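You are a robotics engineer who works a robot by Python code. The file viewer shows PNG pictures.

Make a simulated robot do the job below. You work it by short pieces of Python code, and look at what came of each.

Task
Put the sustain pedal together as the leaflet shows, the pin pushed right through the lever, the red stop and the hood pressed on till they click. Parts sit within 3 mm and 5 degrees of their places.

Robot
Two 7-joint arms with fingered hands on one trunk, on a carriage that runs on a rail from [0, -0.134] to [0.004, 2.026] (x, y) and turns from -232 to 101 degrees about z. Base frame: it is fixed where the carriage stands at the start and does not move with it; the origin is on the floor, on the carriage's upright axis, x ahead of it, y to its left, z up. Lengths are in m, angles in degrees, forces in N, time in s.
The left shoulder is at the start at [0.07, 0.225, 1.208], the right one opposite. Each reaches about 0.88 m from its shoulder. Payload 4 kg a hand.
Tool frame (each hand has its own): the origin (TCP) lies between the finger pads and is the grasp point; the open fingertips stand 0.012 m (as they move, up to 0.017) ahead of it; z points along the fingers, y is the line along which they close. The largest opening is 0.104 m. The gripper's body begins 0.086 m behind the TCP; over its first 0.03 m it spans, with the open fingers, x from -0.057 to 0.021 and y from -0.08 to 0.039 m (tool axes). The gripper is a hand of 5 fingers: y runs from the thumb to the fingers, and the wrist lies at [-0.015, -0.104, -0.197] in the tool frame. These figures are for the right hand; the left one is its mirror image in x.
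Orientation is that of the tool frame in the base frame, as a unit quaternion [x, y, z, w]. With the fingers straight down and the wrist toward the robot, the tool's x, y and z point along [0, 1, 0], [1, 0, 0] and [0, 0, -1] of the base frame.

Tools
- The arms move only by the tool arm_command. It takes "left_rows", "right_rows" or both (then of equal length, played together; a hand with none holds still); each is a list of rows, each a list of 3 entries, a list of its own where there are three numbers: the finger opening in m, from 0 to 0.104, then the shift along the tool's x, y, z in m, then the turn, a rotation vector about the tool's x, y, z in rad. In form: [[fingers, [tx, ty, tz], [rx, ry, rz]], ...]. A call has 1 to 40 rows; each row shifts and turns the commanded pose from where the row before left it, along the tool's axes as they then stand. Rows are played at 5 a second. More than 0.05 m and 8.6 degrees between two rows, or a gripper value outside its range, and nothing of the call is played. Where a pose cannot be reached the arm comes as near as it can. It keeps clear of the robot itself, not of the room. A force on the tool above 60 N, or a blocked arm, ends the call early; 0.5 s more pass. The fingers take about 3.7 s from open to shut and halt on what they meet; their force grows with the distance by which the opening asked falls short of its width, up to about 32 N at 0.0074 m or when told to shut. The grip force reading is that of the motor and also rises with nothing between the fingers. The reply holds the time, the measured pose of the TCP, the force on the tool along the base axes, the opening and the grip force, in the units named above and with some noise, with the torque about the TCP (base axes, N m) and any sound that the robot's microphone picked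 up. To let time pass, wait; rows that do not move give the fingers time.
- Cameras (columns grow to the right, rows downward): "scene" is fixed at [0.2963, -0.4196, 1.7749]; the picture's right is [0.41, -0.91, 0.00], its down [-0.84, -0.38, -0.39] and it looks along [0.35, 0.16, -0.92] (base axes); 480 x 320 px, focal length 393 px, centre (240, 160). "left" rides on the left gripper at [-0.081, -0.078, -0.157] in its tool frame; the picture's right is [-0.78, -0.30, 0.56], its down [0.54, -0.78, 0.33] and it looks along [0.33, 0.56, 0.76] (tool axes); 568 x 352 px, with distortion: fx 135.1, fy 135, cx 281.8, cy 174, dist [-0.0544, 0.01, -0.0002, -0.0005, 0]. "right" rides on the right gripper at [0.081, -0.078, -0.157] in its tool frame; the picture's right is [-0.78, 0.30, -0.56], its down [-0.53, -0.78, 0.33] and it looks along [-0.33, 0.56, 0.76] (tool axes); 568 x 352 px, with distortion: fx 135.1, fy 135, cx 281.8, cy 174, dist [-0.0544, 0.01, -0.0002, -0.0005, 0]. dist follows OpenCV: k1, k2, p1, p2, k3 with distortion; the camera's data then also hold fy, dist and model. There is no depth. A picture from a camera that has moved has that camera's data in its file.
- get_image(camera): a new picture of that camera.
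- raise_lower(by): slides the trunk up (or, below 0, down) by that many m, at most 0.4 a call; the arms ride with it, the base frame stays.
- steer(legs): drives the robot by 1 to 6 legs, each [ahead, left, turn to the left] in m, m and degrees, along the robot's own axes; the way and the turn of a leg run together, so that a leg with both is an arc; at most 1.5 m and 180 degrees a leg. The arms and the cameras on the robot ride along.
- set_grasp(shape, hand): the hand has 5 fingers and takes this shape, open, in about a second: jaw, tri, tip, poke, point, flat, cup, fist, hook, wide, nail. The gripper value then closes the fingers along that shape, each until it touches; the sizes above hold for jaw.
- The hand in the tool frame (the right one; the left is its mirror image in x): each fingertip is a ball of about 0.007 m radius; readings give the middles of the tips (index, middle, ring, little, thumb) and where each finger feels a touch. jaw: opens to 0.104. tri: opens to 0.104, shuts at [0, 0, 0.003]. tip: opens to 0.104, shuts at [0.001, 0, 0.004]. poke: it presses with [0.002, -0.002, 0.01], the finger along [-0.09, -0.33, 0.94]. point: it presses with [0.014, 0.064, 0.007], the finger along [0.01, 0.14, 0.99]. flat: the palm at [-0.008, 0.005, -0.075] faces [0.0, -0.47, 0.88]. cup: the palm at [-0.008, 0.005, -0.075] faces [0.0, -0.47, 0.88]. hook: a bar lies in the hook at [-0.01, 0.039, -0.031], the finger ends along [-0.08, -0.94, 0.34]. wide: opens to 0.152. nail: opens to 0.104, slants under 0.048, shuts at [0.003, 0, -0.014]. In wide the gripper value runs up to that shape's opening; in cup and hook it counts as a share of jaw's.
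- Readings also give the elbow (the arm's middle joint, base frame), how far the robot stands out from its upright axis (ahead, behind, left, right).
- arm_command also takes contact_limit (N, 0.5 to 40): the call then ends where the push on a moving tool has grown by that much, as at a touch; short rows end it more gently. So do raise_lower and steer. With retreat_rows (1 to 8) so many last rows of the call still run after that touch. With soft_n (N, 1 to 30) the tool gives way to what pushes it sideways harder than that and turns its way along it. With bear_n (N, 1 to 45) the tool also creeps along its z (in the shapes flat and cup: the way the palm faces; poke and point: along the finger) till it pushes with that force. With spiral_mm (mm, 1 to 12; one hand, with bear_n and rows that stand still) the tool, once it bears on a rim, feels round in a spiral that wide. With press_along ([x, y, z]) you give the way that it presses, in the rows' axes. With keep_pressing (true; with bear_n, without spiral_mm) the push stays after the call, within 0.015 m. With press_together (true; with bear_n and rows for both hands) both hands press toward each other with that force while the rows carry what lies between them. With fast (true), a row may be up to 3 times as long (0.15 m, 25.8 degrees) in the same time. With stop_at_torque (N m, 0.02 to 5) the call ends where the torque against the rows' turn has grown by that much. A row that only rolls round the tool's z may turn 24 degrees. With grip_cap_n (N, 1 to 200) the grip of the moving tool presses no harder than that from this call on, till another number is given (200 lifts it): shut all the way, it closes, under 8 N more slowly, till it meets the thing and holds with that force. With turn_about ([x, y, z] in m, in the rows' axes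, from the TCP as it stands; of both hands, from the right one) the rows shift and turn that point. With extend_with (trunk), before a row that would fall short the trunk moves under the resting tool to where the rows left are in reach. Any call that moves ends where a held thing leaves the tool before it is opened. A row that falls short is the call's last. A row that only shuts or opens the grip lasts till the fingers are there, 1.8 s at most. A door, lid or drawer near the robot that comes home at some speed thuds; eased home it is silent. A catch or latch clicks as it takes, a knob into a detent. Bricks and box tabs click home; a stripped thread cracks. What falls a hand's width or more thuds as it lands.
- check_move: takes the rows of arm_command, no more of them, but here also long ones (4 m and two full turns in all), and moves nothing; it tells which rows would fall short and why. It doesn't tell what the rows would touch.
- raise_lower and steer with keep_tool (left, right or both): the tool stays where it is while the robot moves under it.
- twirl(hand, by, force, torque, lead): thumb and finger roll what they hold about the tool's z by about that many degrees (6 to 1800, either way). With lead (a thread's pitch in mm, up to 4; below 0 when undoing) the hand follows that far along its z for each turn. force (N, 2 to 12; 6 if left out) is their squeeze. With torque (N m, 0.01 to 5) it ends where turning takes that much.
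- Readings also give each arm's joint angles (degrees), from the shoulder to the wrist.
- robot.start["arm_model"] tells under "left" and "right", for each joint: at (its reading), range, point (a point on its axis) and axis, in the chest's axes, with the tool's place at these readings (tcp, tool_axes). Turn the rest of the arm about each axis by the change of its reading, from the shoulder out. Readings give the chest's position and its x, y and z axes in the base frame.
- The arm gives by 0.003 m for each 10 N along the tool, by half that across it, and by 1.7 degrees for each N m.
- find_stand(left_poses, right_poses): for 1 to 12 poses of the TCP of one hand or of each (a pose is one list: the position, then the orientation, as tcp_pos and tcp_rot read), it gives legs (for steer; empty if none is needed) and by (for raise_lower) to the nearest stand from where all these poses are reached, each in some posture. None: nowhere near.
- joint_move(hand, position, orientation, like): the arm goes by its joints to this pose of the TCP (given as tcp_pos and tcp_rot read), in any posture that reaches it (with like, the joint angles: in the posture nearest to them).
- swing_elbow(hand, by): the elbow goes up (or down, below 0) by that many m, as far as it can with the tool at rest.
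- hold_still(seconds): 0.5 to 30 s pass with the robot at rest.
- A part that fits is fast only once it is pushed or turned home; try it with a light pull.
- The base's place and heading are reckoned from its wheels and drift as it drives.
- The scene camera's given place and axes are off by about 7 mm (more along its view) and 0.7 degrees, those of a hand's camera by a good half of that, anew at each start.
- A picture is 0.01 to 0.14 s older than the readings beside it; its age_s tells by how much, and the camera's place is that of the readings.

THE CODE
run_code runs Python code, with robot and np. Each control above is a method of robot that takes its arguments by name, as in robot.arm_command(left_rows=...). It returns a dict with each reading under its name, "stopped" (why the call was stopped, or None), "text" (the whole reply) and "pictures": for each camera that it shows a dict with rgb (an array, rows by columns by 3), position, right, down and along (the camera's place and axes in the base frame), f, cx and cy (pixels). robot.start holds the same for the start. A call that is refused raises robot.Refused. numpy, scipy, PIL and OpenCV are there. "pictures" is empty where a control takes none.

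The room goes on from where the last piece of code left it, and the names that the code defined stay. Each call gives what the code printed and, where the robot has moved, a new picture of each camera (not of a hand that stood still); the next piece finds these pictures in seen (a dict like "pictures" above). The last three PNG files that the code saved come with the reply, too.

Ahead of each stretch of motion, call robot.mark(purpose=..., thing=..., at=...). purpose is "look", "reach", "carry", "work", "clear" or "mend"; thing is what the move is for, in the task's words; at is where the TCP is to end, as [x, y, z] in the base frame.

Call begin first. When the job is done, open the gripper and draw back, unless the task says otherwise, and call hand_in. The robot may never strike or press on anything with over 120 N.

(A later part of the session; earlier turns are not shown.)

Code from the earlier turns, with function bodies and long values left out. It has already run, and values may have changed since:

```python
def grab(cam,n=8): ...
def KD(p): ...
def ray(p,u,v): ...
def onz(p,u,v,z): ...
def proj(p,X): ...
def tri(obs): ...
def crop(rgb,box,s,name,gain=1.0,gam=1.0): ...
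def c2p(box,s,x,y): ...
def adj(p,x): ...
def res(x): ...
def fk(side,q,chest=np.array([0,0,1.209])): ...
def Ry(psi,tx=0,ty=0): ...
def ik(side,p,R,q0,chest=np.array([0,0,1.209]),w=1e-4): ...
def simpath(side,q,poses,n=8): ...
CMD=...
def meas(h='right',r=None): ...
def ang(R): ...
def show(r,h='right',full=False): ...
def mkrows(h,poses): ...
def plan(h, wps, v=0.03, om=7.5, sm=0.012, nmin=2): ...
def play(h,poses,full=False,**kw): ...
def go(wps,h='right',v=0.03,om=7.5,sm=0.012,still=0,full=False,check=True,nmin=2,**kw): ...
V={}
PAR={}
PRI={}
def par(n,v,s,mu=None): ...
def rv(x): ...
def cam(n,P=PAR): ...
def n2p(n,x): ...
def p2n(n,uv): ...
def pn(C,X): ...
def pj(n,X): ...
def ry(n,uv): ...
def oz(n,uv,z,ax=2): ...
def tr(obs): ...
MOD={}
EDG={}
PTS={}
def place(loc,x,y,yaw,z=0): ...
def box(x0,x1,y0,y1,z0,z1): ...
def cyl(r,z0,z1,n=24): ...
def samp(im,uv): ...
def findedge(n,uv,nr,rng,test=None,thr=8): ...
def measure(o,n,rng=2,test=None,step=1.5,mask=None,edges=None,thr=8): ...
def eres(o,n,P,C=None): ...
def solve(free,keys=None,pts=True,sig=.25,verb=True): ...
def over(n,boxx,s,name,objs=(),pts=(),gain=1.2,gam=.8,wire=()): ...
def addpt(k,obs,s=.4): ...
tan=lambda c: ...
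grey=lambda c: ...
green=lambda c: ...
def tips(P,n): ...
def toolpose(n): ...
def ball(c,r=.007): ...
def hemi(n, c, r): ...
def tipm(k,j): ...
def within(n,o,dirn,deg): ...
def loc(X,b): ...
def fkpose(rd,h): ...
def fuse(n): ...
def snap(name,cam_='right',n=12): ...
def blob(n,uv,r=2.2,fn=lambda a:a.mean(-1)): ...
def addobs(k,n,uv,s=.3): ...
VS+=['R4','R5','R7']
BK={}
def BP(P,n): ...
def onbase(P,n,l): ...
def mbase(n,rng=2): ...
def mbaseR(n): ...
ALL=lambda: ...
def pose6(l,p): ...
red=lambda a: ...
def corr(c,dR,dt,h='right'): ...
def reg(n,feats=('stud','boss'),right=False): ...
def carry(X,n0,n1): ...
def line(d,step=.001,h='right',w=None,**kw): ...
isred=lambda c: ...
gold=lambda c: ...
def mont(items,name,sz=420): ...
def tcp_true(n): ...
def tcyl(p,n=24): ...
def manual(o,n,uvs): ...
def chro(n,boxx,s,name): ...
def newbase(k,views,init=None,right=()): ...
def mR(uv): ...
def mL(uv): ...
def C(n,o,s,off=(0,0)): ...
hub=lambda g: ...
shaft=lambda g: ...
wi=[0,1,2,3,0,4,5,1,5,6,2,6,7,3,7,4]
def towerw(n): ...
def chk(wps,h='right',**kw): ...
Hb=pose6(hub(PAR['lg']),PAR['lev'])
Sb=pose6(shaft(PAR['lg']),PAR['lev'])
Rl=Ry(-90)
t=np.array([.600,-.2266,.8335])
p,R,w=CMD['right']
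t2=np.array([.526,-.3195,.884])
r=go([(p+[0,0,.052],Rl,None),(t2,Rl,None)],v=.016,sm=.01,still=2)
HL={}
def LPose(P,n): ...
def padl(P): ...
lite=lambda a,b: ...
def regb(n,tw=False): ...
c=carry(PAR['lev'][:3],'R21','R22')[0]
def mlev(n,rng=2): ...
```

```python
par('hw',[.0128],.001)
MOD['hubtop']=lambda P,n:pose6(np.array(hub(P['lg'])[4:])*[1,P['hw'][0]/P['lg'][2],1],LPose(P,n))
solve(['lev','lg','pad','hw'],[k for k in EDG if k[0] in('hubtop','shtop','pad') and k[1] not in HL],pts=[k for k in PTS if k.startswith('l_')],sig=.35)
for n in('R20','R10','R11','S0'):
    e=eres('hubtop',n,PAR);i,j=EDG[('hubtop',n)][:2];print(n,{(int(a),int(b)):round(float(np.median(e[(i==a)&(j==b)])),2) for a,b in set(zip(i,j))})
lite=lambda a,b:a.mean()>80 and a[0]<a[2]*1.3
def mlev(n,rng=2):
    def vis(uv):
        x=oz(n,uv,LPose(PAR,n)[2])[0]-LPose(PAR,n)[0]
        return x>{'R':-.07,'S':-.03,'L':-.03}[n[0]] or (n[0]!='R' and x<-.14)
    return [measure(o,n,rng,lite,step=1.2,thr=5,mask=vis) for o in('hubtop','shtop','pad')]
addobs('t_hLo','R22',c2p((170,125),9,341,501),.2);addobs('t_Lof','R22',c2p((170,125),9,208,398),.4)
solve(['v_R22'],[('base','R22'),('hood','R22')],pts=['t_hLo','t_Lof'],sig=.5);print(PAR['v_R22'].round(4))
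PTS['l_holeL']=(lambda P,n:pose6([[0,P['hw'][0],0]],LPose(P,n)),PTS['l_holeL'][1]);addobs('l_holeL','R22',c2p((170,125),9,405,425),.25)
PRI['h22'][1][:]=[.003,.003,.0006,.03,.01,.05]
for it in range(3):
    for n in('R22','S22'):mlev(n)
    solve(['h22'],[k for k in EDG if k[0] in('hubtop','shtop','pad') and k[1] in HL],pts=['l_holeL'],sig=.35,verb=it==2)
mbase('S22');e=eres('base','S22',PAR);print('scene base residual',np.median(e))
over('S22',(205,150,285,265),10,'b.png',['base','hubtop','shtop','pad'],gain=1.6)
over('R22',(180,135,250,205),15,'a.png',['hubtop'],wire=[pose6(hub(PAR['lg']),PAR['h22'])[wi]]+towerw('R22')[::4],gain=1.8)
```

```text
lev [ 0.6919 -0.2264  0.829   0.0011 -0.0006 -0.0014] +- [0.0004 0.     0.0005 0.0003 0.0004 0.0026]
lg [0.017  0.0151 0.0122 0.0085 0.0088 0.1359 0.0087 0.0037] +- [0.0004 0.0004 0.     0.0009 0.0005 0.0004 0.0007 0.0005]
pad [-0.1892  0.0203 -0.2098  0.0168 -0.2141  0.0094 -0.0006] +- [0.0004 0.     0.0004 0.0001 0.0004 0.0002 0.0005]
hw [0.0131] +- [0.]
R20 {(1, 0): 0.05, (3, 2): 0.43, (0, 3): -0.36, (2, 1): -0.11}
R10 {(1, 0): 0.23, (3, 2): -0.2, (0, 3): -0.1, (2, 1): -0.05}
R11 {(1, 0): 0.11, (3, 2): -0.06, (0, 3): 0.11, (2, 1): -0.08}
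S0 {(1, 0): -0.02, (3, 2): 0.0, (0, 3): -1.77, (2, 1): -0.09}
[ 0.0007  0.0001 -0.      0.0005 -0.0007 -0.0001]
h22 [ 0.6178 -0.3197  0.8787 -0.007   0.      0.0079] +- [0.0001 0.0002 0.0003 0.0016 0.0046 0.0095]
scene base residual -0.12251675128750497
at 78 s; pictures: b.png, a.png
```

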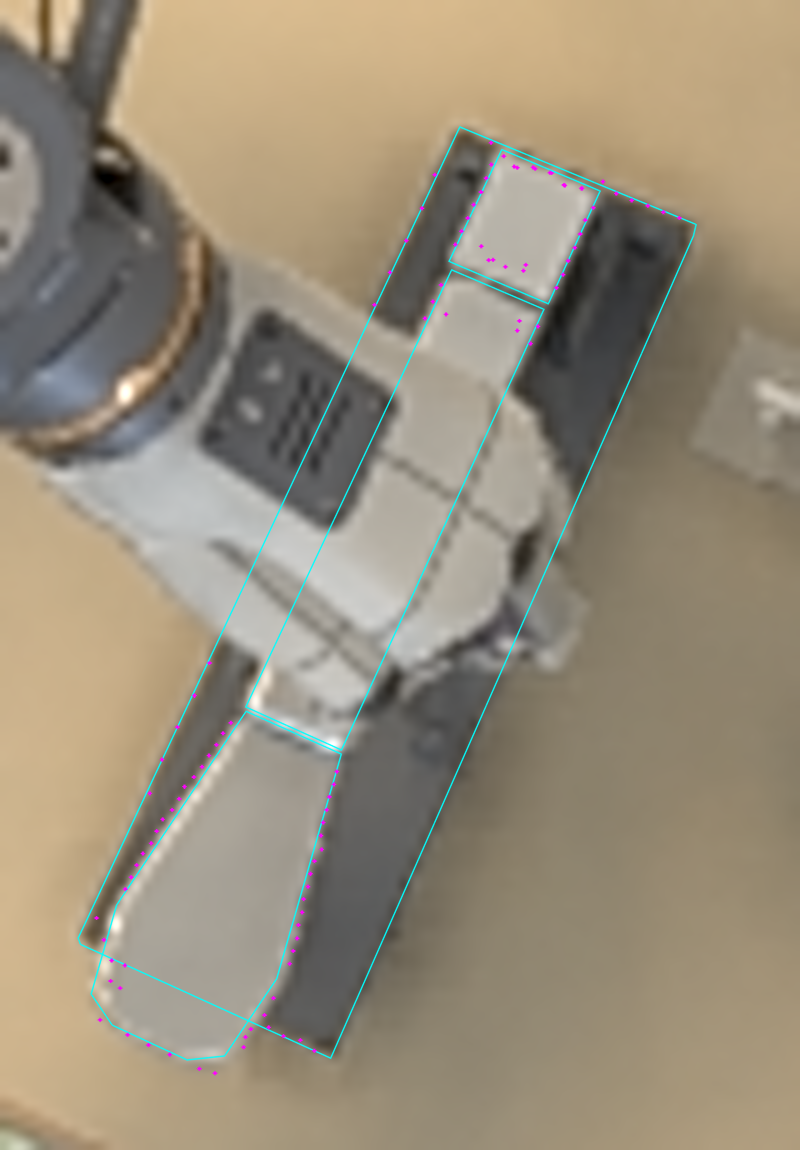

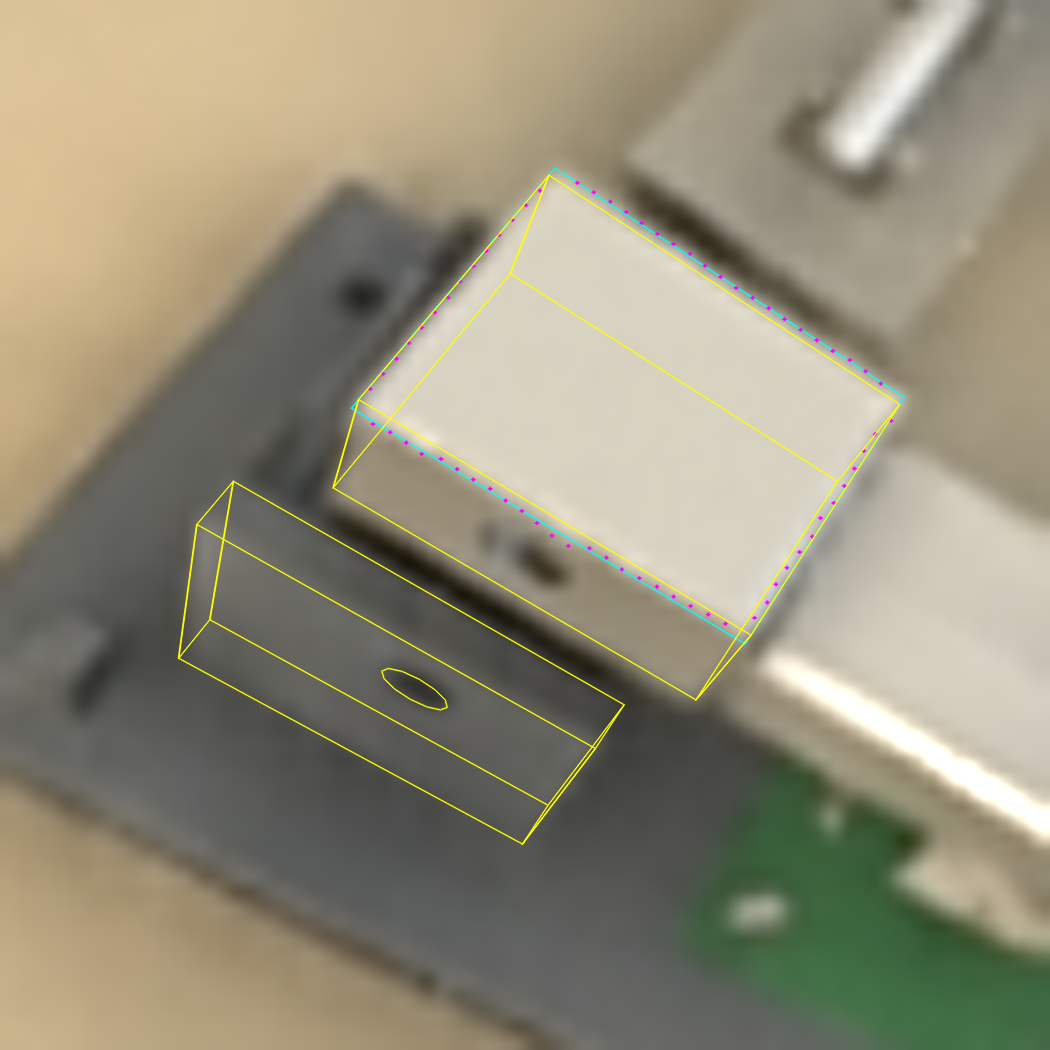

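```python
p,R=corr(PAR['h22'][:3],rv([0,0,.004]),[0,-.0005,-.005])
r=go([(p,R,None)],v=.004)
dark=lambda a:-a.mean(-1)
def levnow(i,cams=('right',)):
    n='R%d'%i;snap(n);cam(n);VS.append(n);BK[n]='b20';regb(n)
    addobs('t_hLo',n,blob(n,pj(n,PTS['t_hLo'][0](PAR,n))[0],3,dark),.2)
    solve(['v_'+n],[('base',n),('hood',n)],pts=['t_hLo'],sig=.5,verb=False)
    X=carry(pose6([[0,0,0],[-.2,0,0]],PAR['h22']),'R22',n);print('hole',X[0].round(4),'toe',X[1].round(4),'err',(tcp_true(n)[0]-CMD['right'][0]).round(4))
    over(n,(180,135,250,205),12,'a.png',[carry(MOD['hubtop'](PAR,'R22'),'R22',n)],wire=towerw(n)[4:5],gain=1.8)
    return X
X=levnow(23)
```

```text
t 79.0 stop None pos [ 0.5278 -0.3209  0.8775] zyx [-90.     0.     0.11] F [-0.2, -0.4, -0.9] T [0.01, 0.0, -0.01] w 0.0199 ff 19.3 elb [0.2362, -0.1981, 0.9155]
    right_touch: [[0.0074, 0.0129, 0.0041], [-0.0091, 0.0133, 0.0042], -, -, [0.0005, -0.0127, 0.0025]]
    right joints allow a turn about the tool's z of: [130.0, -280.0]
    stops so far: 1
R23 [ 0.0007  0.0003 -0.0005  0.0025 -0.0001  0.0001]
hole [ 0.6177 -0.321   0.8741] toe [ 0.4177 -0.3193  0.8741] err [ 0.0026 -0.     -0.0018]
at 79 s; pictures: scene, right, a.png
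```

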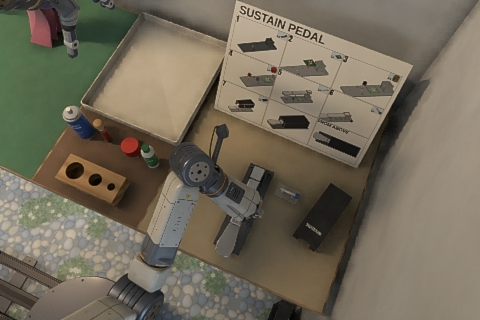

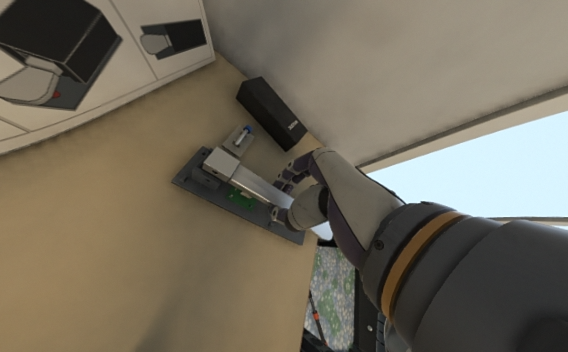

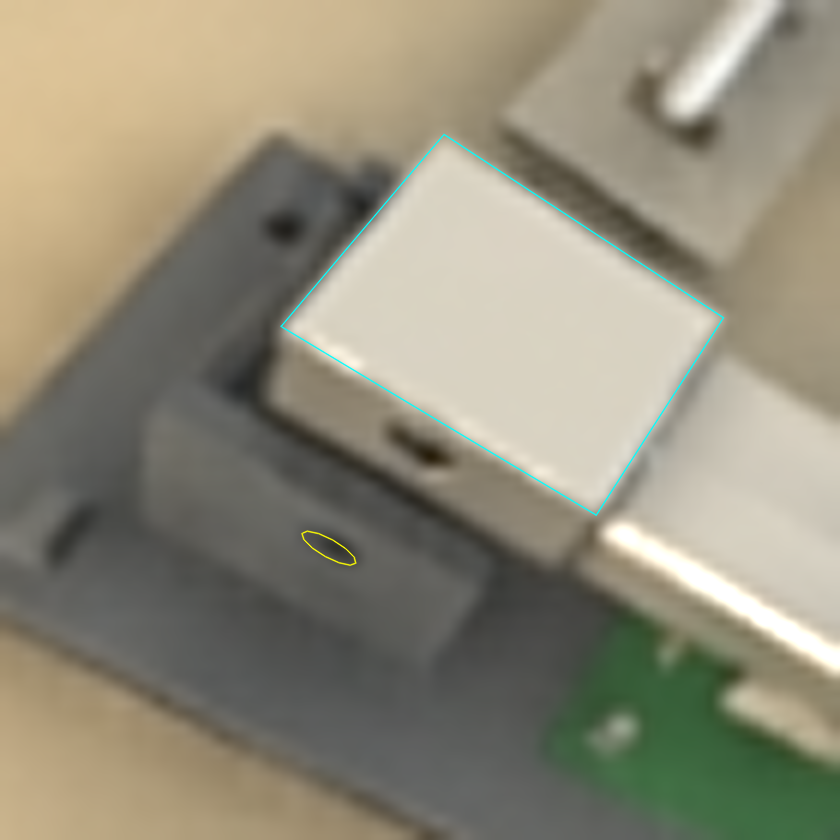

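```python
p,R=corr(X[0],rv([0,0,.003]),[0,.0005,0])
r=play('right',[(p+[0,0,-z],R,0.) for z in np.arange(.0005,.0066,.001)],contact_limit=2.5)
X=levnow(24)
```

```text
t 80.7 stop None pos [ 0.5281 -0.3198  0.8717] zyx [-89.54   0.11  -0.  ] F [-0.2, 0.1, -0.5] T [0.01, -0.03, -0.02] w 0.0198 ff 20.2 elb [0.231, -0.2014, 0.9132]
    right_touch: [[0.0081, 0.0117, 0.0036], [-0.0089, 0.0126, 0.004], -, -, [-0.0006, -0.013, 0.0022]]
    right joints allow a turn about the tool's z of: [130.0, -280.0]
    stops so far: 1
R24 [ 0.0002 -0.0004  0.0004  0.0009  0.0006 -0.0012]
hole [ 0.6175 -0.3197  0.8686] toe [ 0.4175 -0.3197  0.8685] err [ 0.0024  0.0003 -0.0008]
at 81 s; pictures: scene, right, a.png
```

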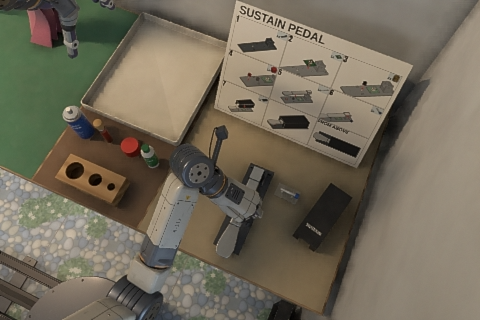

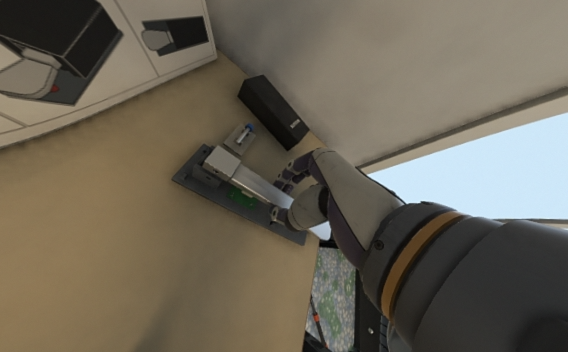

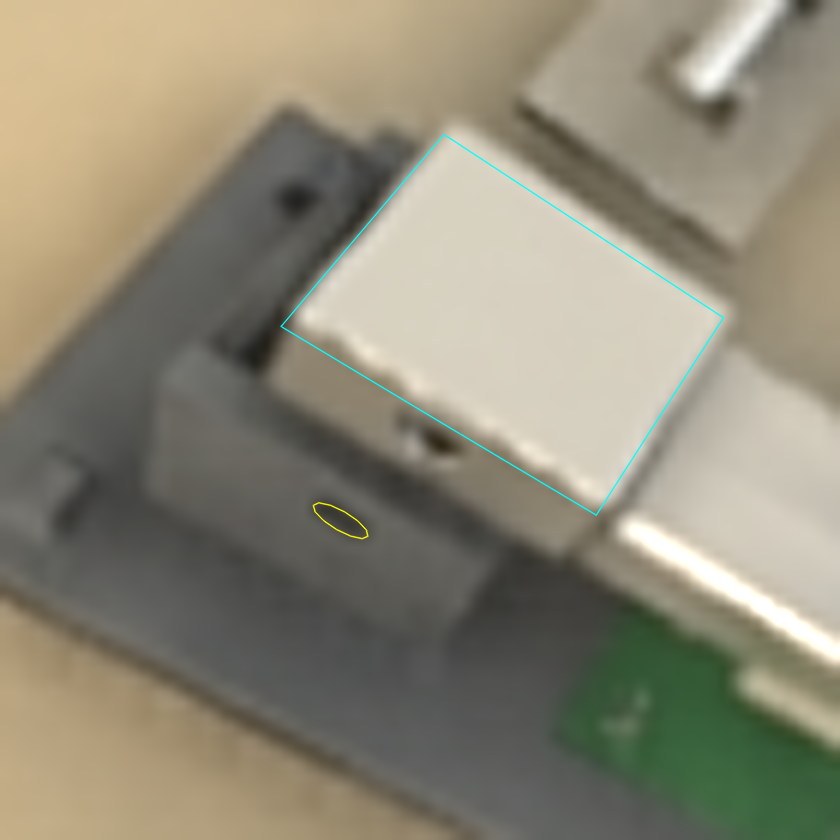

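```python
r=line([0,-.0011,.0005],.0004)
X=levnow(25)
snap('S25','scene');cam('S25');VS.append('S25');BK['S25']='b20';PRI['v_S25'][1][:]=1e-4
def fitlev(i,X,scene=True):
    k='h%d'%i;n='R%d'%i;d=X[0]-X[1]
    par(k,np.r_[X[0],np.arctan2(d[1],d[0]),0,0],[.001,.002,.003,.01,.04,.06]);vs=[n]+(['S%d'%i] if scene else [])
    for m in vs:HL[m]=k
    for it in range(3):
        for m in vs:mlev(m)
        solve([k],[(o,m) for o in('hubtop','shtop','pad') for m in vs],pts=False,sig=.35,verb=it==2)
fitlev(25,X)
```

```text
t 81.6 stop None pos [ 0.5275 -0.3199  0.8718] zyx [-89.43   0.11  -0.  ] F [-0.8, 0.7, -1.1] T [-0.02, -0.01, 0.05] w 0.0198 ff 20.4 elb [0.231, -0.2014, 0.9132]
    right_touch: [[0.0074, 0.0125, 0.004], [-0.0091, 0.0126, 0.0037], -, -, [-0.0014, -0.0125, 0.0031]]
    right joints allow a turn about the tool's z of: [130.0, -280.0]
    stops so far: 1
R25 [ 0.0005 -0.0006 -0.0002  0.0018  0.0006  0.0008]
hole [ 0.6179 -0.3205  0.8683] toe [ 0.4179 -0.3206  0.868 ] err [ 0.0028  0.0006 -0.0017]
h25 [ 0.6176 -0.3194  0.8721  0.0139 -0.0484 -0.0081] +- [0.0001 0.0002 0.0003 0.0016 0.0048 0.0097]
at 82 s; pictures: scene, a.png
```

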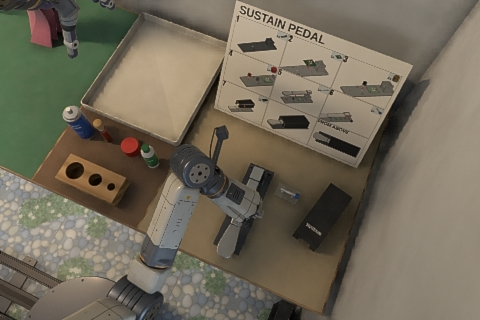

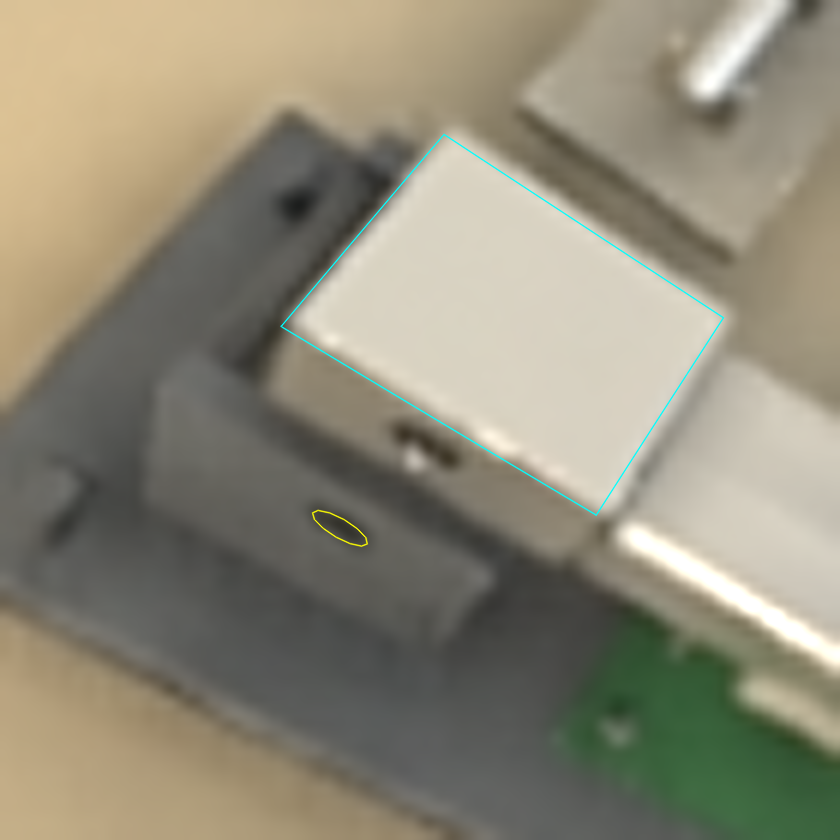

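```python
robot.mark(purpose='mend',thing='lever',at=[.531,-.32,.857])
r=line([0,0,.002],.001)
def levfull(i):
    X=levnow(i);n='S%d'%i;snap(n,'scene');cam(n);VS.append(n);BK[n]='b20';PRI['v_'+n][1][:]=1e-4;fitlev(i,X)
    print('near-bottom',pose6([[-.016,0,-.009]],PAR['h%d'%i]).round(4))
levfull(26)
```

```text
t 82.3 stop None pos [ 0.5261 -0.3217  0.8738] zyx [-89.43   0.11  -0.  ] F [-0.6, -1.4, -1.1] T [-0.01, -0.04, 0.01] w 0.0198 ff 20.2 elb [0.231, -0.1983, 0.9113]
    right_touch: [[0.0073, 0.013, 0.0042], [-0.0093, 0.0131, 0.0034], -, -, [-0.0008, -0.0133, 0.0026]]
    right joints allow a turn about the tool's z of: [130.0, -280.0]
    stops so far: 1
R26 [ 0.0009 -0.0003 -0.0003  0.0024 -0.      0.0002]
hole [ 0.6168 -0.321   0.8702] toe [ 0.4168 -0.3212  0.8699] err [ 0.0017 -0.     -0.0019]
h26 [ 0.6167 -0.3199  0.872   0.0147 -0.0271 -0.0125] +- [0.0001 0.0002 0.0003 0.0016 0.0052 0.0102]
near-bottom [[ 0.6009 -0.3202  0.8626]]
at 82 s; pictures: scene, a.png
```

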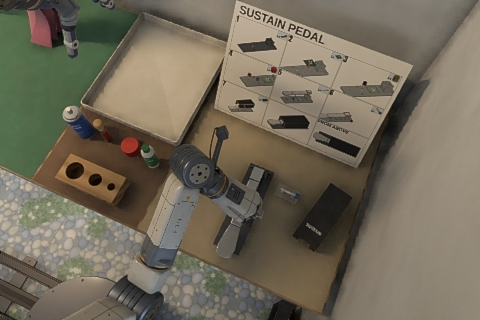

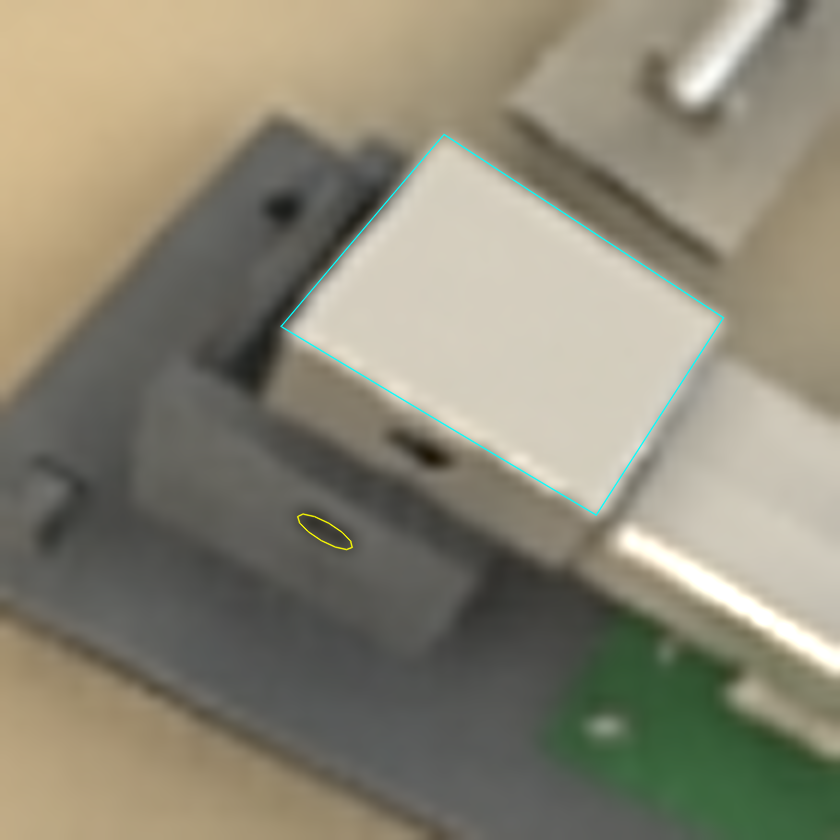

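```python
p,R=corr(np.array([.575,-.32,.87]),rv([0,0,-.015]),[0,0,0])
r=go([(p,R,None)],nmin=3)
levfull(27)
```

```text
t 83.1 stop None pos [ 0.5277 -0.3205  0.8727] zyx [-90.34   0.11   0.  ] F [0.1, -0.4, -1.6] T [0.02, -0.03, -0.01] w 0.0198 ff 20.4 elb [0.2374, -0.1982, 0.9134]
    right_touch: [[0.0084, 0.0136, 0.0043], [-0.0084, 0.0128, 0.004], -, -, [-0.0008, -0.0131, 0.0027]]
    right joints allow a turn about the tool's z of: [130.0, -280.0]
    stops so far: 1
R27 [0.0007 0.     0.0002 0.0021 0.0008 0.0019]
hole [ 0.6183 -0.3223  0.8705] toe [ 0.4183 -0.3193  0.87  ] err [ 0.0032 -0.0006 -0.0016]
h27 [ 0.6182 -0.3211  0.8713 -0.0024 -0.0096 -0.0053] +- [0.0001 0.0002 0.0003 0.0017 0.0052 0.01  ]
near-bottom [[ 0.6023 -0.3211  0.8621]]
at 83 s; pictures: scene, a.png
```

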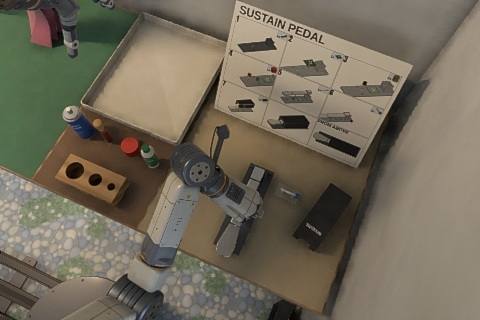

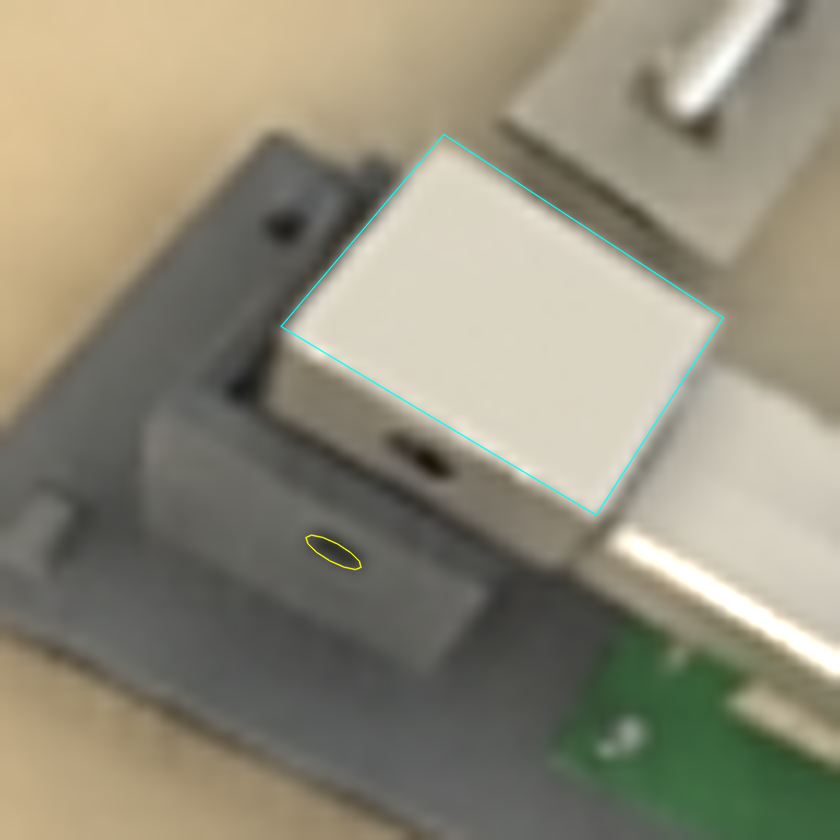

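```python
robot.mark(purpose='carry',thing='lever',at=[.531,-.32,.857])
r=line([0,.0002,-.004],.001,contact_limit=2.5)
levfull(28)
```

```text
t 84.5 stop None pos [ 0.5285 -0.3222  0.8694] zyx [-90.34   0.23   0.  ] F [0.1, -0.6, -1.2] T [-0.06, 0.0, 0.03] w 0.0198 ff 20.2 elb [0.2317, -0.1999, 0.914]
    right_touch: [[0.0079, 0.0127, 0.0035], [-0.0087, 0.0125, 0.004], -, -, [-0.0011, -0.0128, 0.0026]]
    right joints allow a turn about the tool's z of: [130.0, -280.0]
    stops so far: 1
R28 [ 0.0002 -0.0002 -0.      0.0011  0.0008  0.0008]
hole [ 0.6185 -0.3227  0.8657] toe [ 0.4185 -0.3193  0.8656] err [ 0.0034 -0.001  -0.0022]
h28 [ 0.6182 -0.3211  0.867   0.     -0.0134 -0.0127] +- [0.0001 0.0002 0.0003 0.0017 0.005  0.0098]
near-bottom [[ 0.6023 -0.3212  0.8578]]
at 84 s; pictures: scene, right, a.png
```

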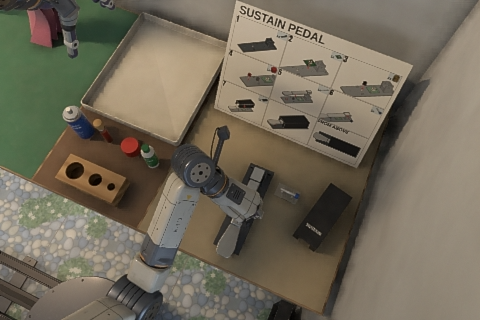

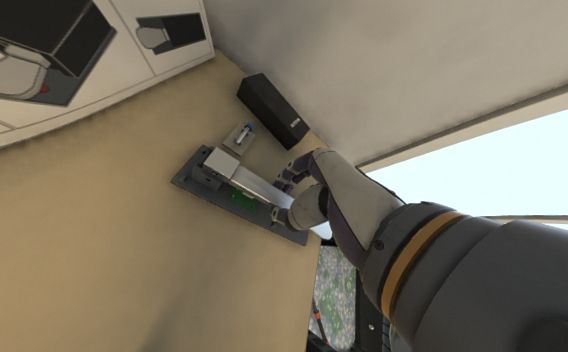

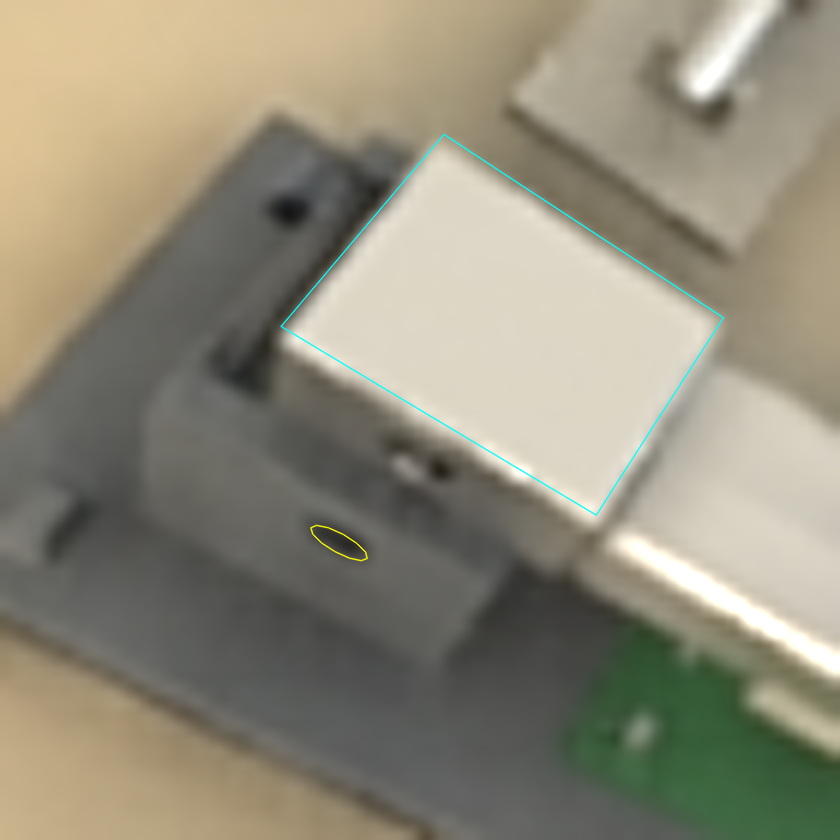

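```python
p0,R0_,w=CMD['right']
p,R=corr(p0,rv([0,0,.003]),[.0008,.0008,-.0115])
r=go([(p,R,None)],v=.002,contact_limit=2.5)
levfull(29)
```

```text
t 86.6 stop None pos [ 0.5284 -0.3202  0.8575] zyx [-90.34   0.23   0.  ] F [-0.2, 0.0, -0.6] T [0.02, 0.01, -0.02] w 0.0183 ff 19.4 elb [0.2294, -0.1945, 0.9064]
    right_touch: [[0.0083, 0.0129, 0.0047], [-0.0083, 0.0131, 0.0036], -, -, [0.0003, -0.0129, 0.0025]]
    right joints allow a turn about the tool's z of: [130.0, -280.0]
    stops so far: 1
R29 [ 0.0005 -0.0005  0.0002  0.0017  0.0009 -0.0001]
hole [ 0.618  -0.3214  0.8546] toe [ 0.418  -0.3181  0.8544] err [ 0.0021 -0.0006 -0.0019]
h29 [ 0.6183 -0.3206  0.8574 -0.0128 -0.0353  0.003 ] +- [0.0001 0.0002 0.0003 0.0016 0.005  0.0094]
near-bottom [[ 0.6027 -0.3204  0.8479]]
at 87 s; pictures: scene, right, a.png
```

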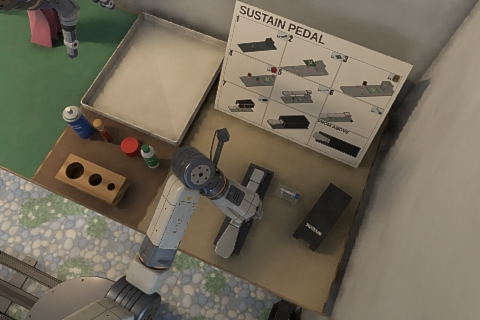

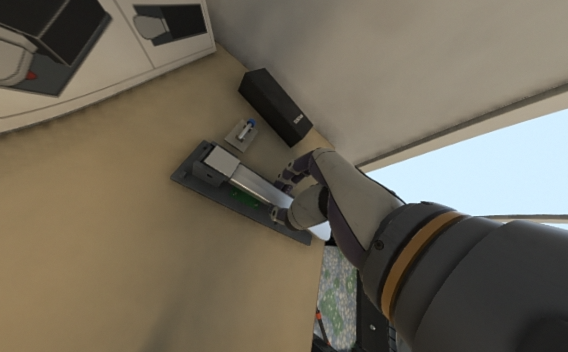

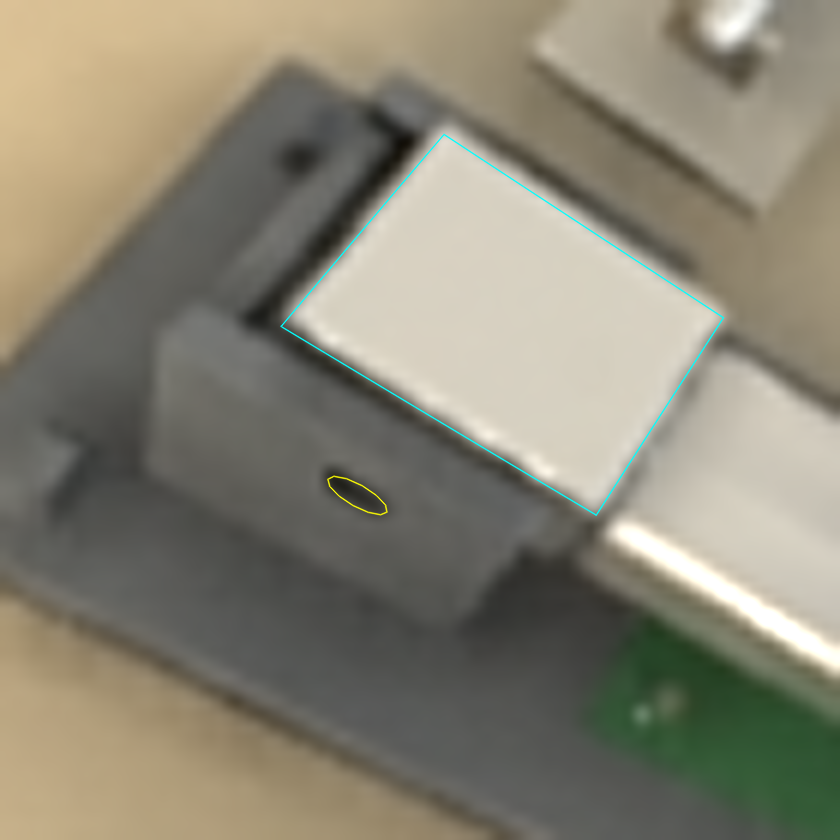

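```python
p,R=corr(PAR['h29'][:3],rv([0,0,.007]),[.0018,.0002,-.0008])
r=go([(p,R,None)],v=.0007,contact_limit=2.5,still=2)
levfull(30)
over('S30',(205,150,285,265),10,'b.png',['base','hubtop','shtop','pad'],gain=1.6)
```

```text
t 88.1 stop None pos [ 0.5302 -0.3212  0.8561] zyx [-89.89   0.11  -0.  ] F [-0.4, 0.6, -1.1] T [0.0, 0.01, -0.03] w 0.0182 ff 20.0 elb [0.2322, -0.1955, 0.9088]
    left_mean force: [-0.26, 0.01, -0.09]
    right_mean force: [-0.45, -0.19, -0.51]
    right_touch: [[0.0082, 0.0134, 0.0042], [-0.0075, 0.0114, 0.0037], -, -, [-0.0001, -0.0134, 0.0027]]
    right joints allow a turn about the tool's z of: [130.0, -280.0]
    stops so far: 1
R30 [0.0008 0.0003 0.0002 0.002  0.0003 0.0006]
hole [ 0.6203 -0.321   0.8541] toe [ 0.4203 -0.3192  0.8539] err [ 0.0027 -0.0004 -0.0016]
h30 [ 0.6207 -0.3202  0.8563 -0.0052 -0.027   0.0032] +- [0.0001 0.0002 0.0003 0.0017 0.0052 0.0096]
near-bottom [[ 0.605  -0.3201  0.8469]]
at 88 s; pictures: scene, a.png, b.png
```

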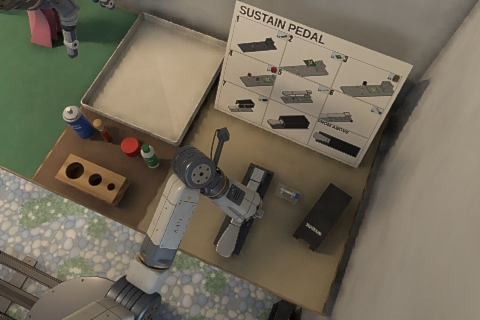

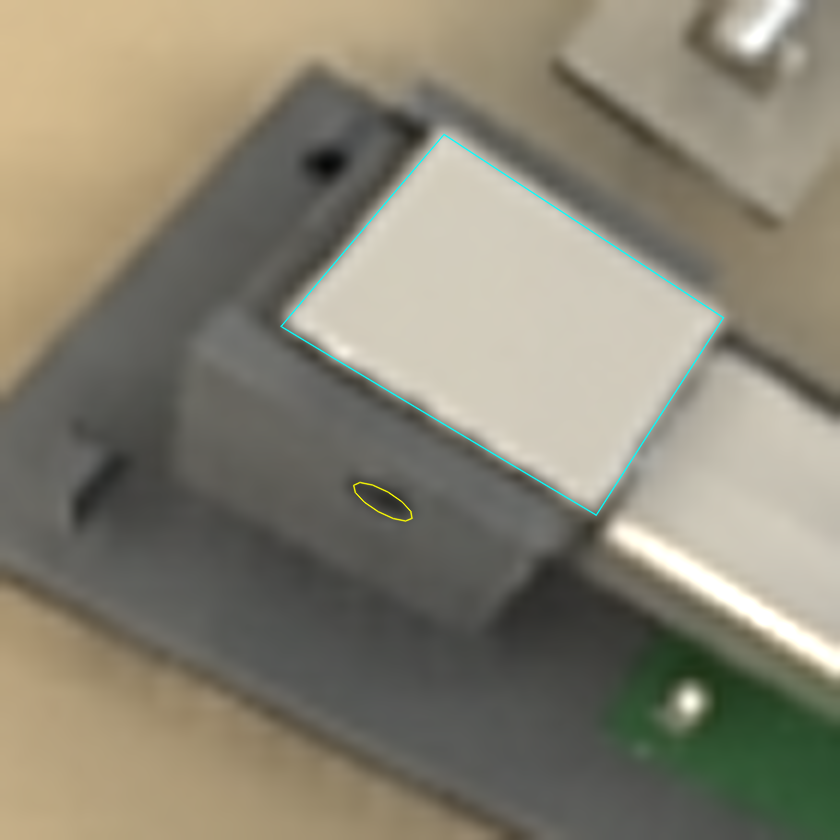

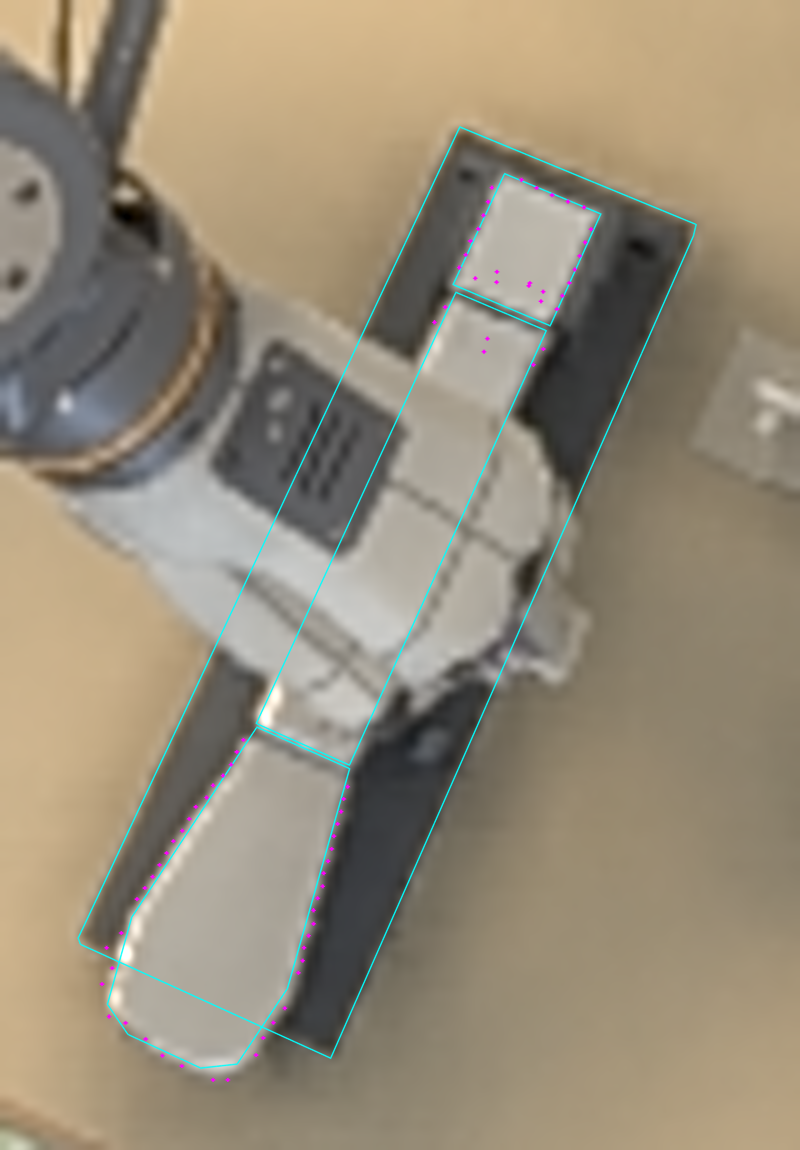

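```python
r=line([-.0002,0,-.003],.0006,contact_limit=3)
levfull(31)
```

```text
t 90.0 stop stopped in row 6 (right hand): the force on the tool changed by as much as was asked; the commanded pose now lies on the row's line, as far along as the tool got pos [ 0.5304 -0.3196  0.8558] zyx [-89.89   0.11  -0.  ] F [-0.3, -0.4, 1.4] T [0.0, 0.0, 0.0] w 0.0182 ff 20.2 elb [0.2282, -0.1955, 0.9091]
    right_touch: [[0.0068, 0.0123, 0.0033], [-0.0085, 0.012, 0.0041], -, -, [-0.0003, -0.0127, 0.0031]]
    right joints allow a turn about the tool's z of: [130.0, -280.0]
    stops so far: 1
    stopped in row 6 (right hand): the force on the tool changed by as much as was asked; the commanded pose now lies on the row's line, as far along as the tool got
R31 [ 0.0008 -0.0007  0.0002  0.001  -0.0002 -0.0006]
hole [ 0.6201 -0.3207  0.8532] toe [ 0.4201 -0.3193  0.8533] err [ 0.0026 -0.0003 -0.0003]
h31 [ 0.6205 -0.3203  0.8531 -0.0068  0.0031  0.0117] +- [0.0001 0.0002 0.0003 0.0016 0.0053 0.0097]
near-bottom [[ 0.6044 -0.3201  0.8442]]
at 90 s; pictures: scene, a.png
```

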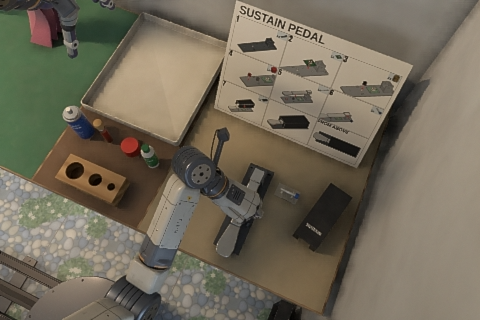

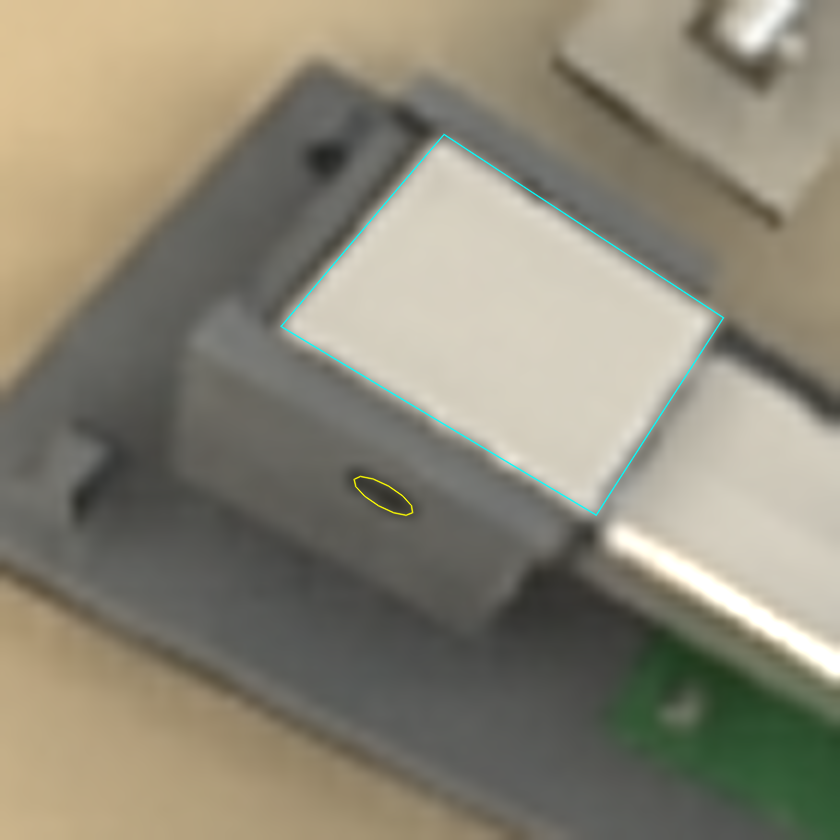

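```python
# pin frame: origin under the head, +x along the shaft
par('pin',[.618,-.424,.8365,np.pi/2-.03,0,0],[.005,.005,.005,.1,.03,1e-4]);par('pg',[.006,.011,.0025,.041],[.002,.003,.0005,.004])
def xcyl(r,x0,x1,n=24): return np.array(cyl(r,x0,x1,n))[:,[2,0,1]]
HP={}
MOD['phead']=lambda P,n:pose6(xcyl(P['pg'][0],-P['pg'][1],0),P[HP.get(n,'pin')])
MOD['pshaft']=lambda P,n:pose6(xcyl(P['pg'][2],0,P['pg'][3]),P[HP.get(n,'pin')])
blue=lambda c:c[2]>c[0]*1.15
pv=['S0','L0','R3','R4','R5','R7','R8','R10','R11','R14','R15','R22','R30','L22']
for it in range(4):
    for n in pv:
        measure('phead',n,2.5 if it<2 else 1.5,lambda a,b:blue(a) and not blue(b) and b.mean()<135,step=1)
        measure('pshaft',n,1.5,lambda a,b:a.mean()>b.mean()+10 and not blue(b),step=1.5)
    solve(['pin','pg'],[(o,n) for n in pv for o in('phead','pshaft')],pts=False,sig=.35,verb=it==3)
mont([(n,pose6([[.014,0,0]],PAR['pin'])[0],.034,dict(objs=['phead','pshaft'],gain=1.4)) for n in('S0','R5','R7','R10','R15','R30')],'a.png',480)
```

```text
pin [ 0.6181 -0.4263  0.8347  1.5616 -0.0585  0.    ] +- [0.     0.0001 0.0001 0.0024 0.0044 0.0001]
pg [0.0069 0.0069 0.0027 0.0401] +- [0.0001 0.0001 0.     0.0002]
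at 90 s; pictures: a.png
```

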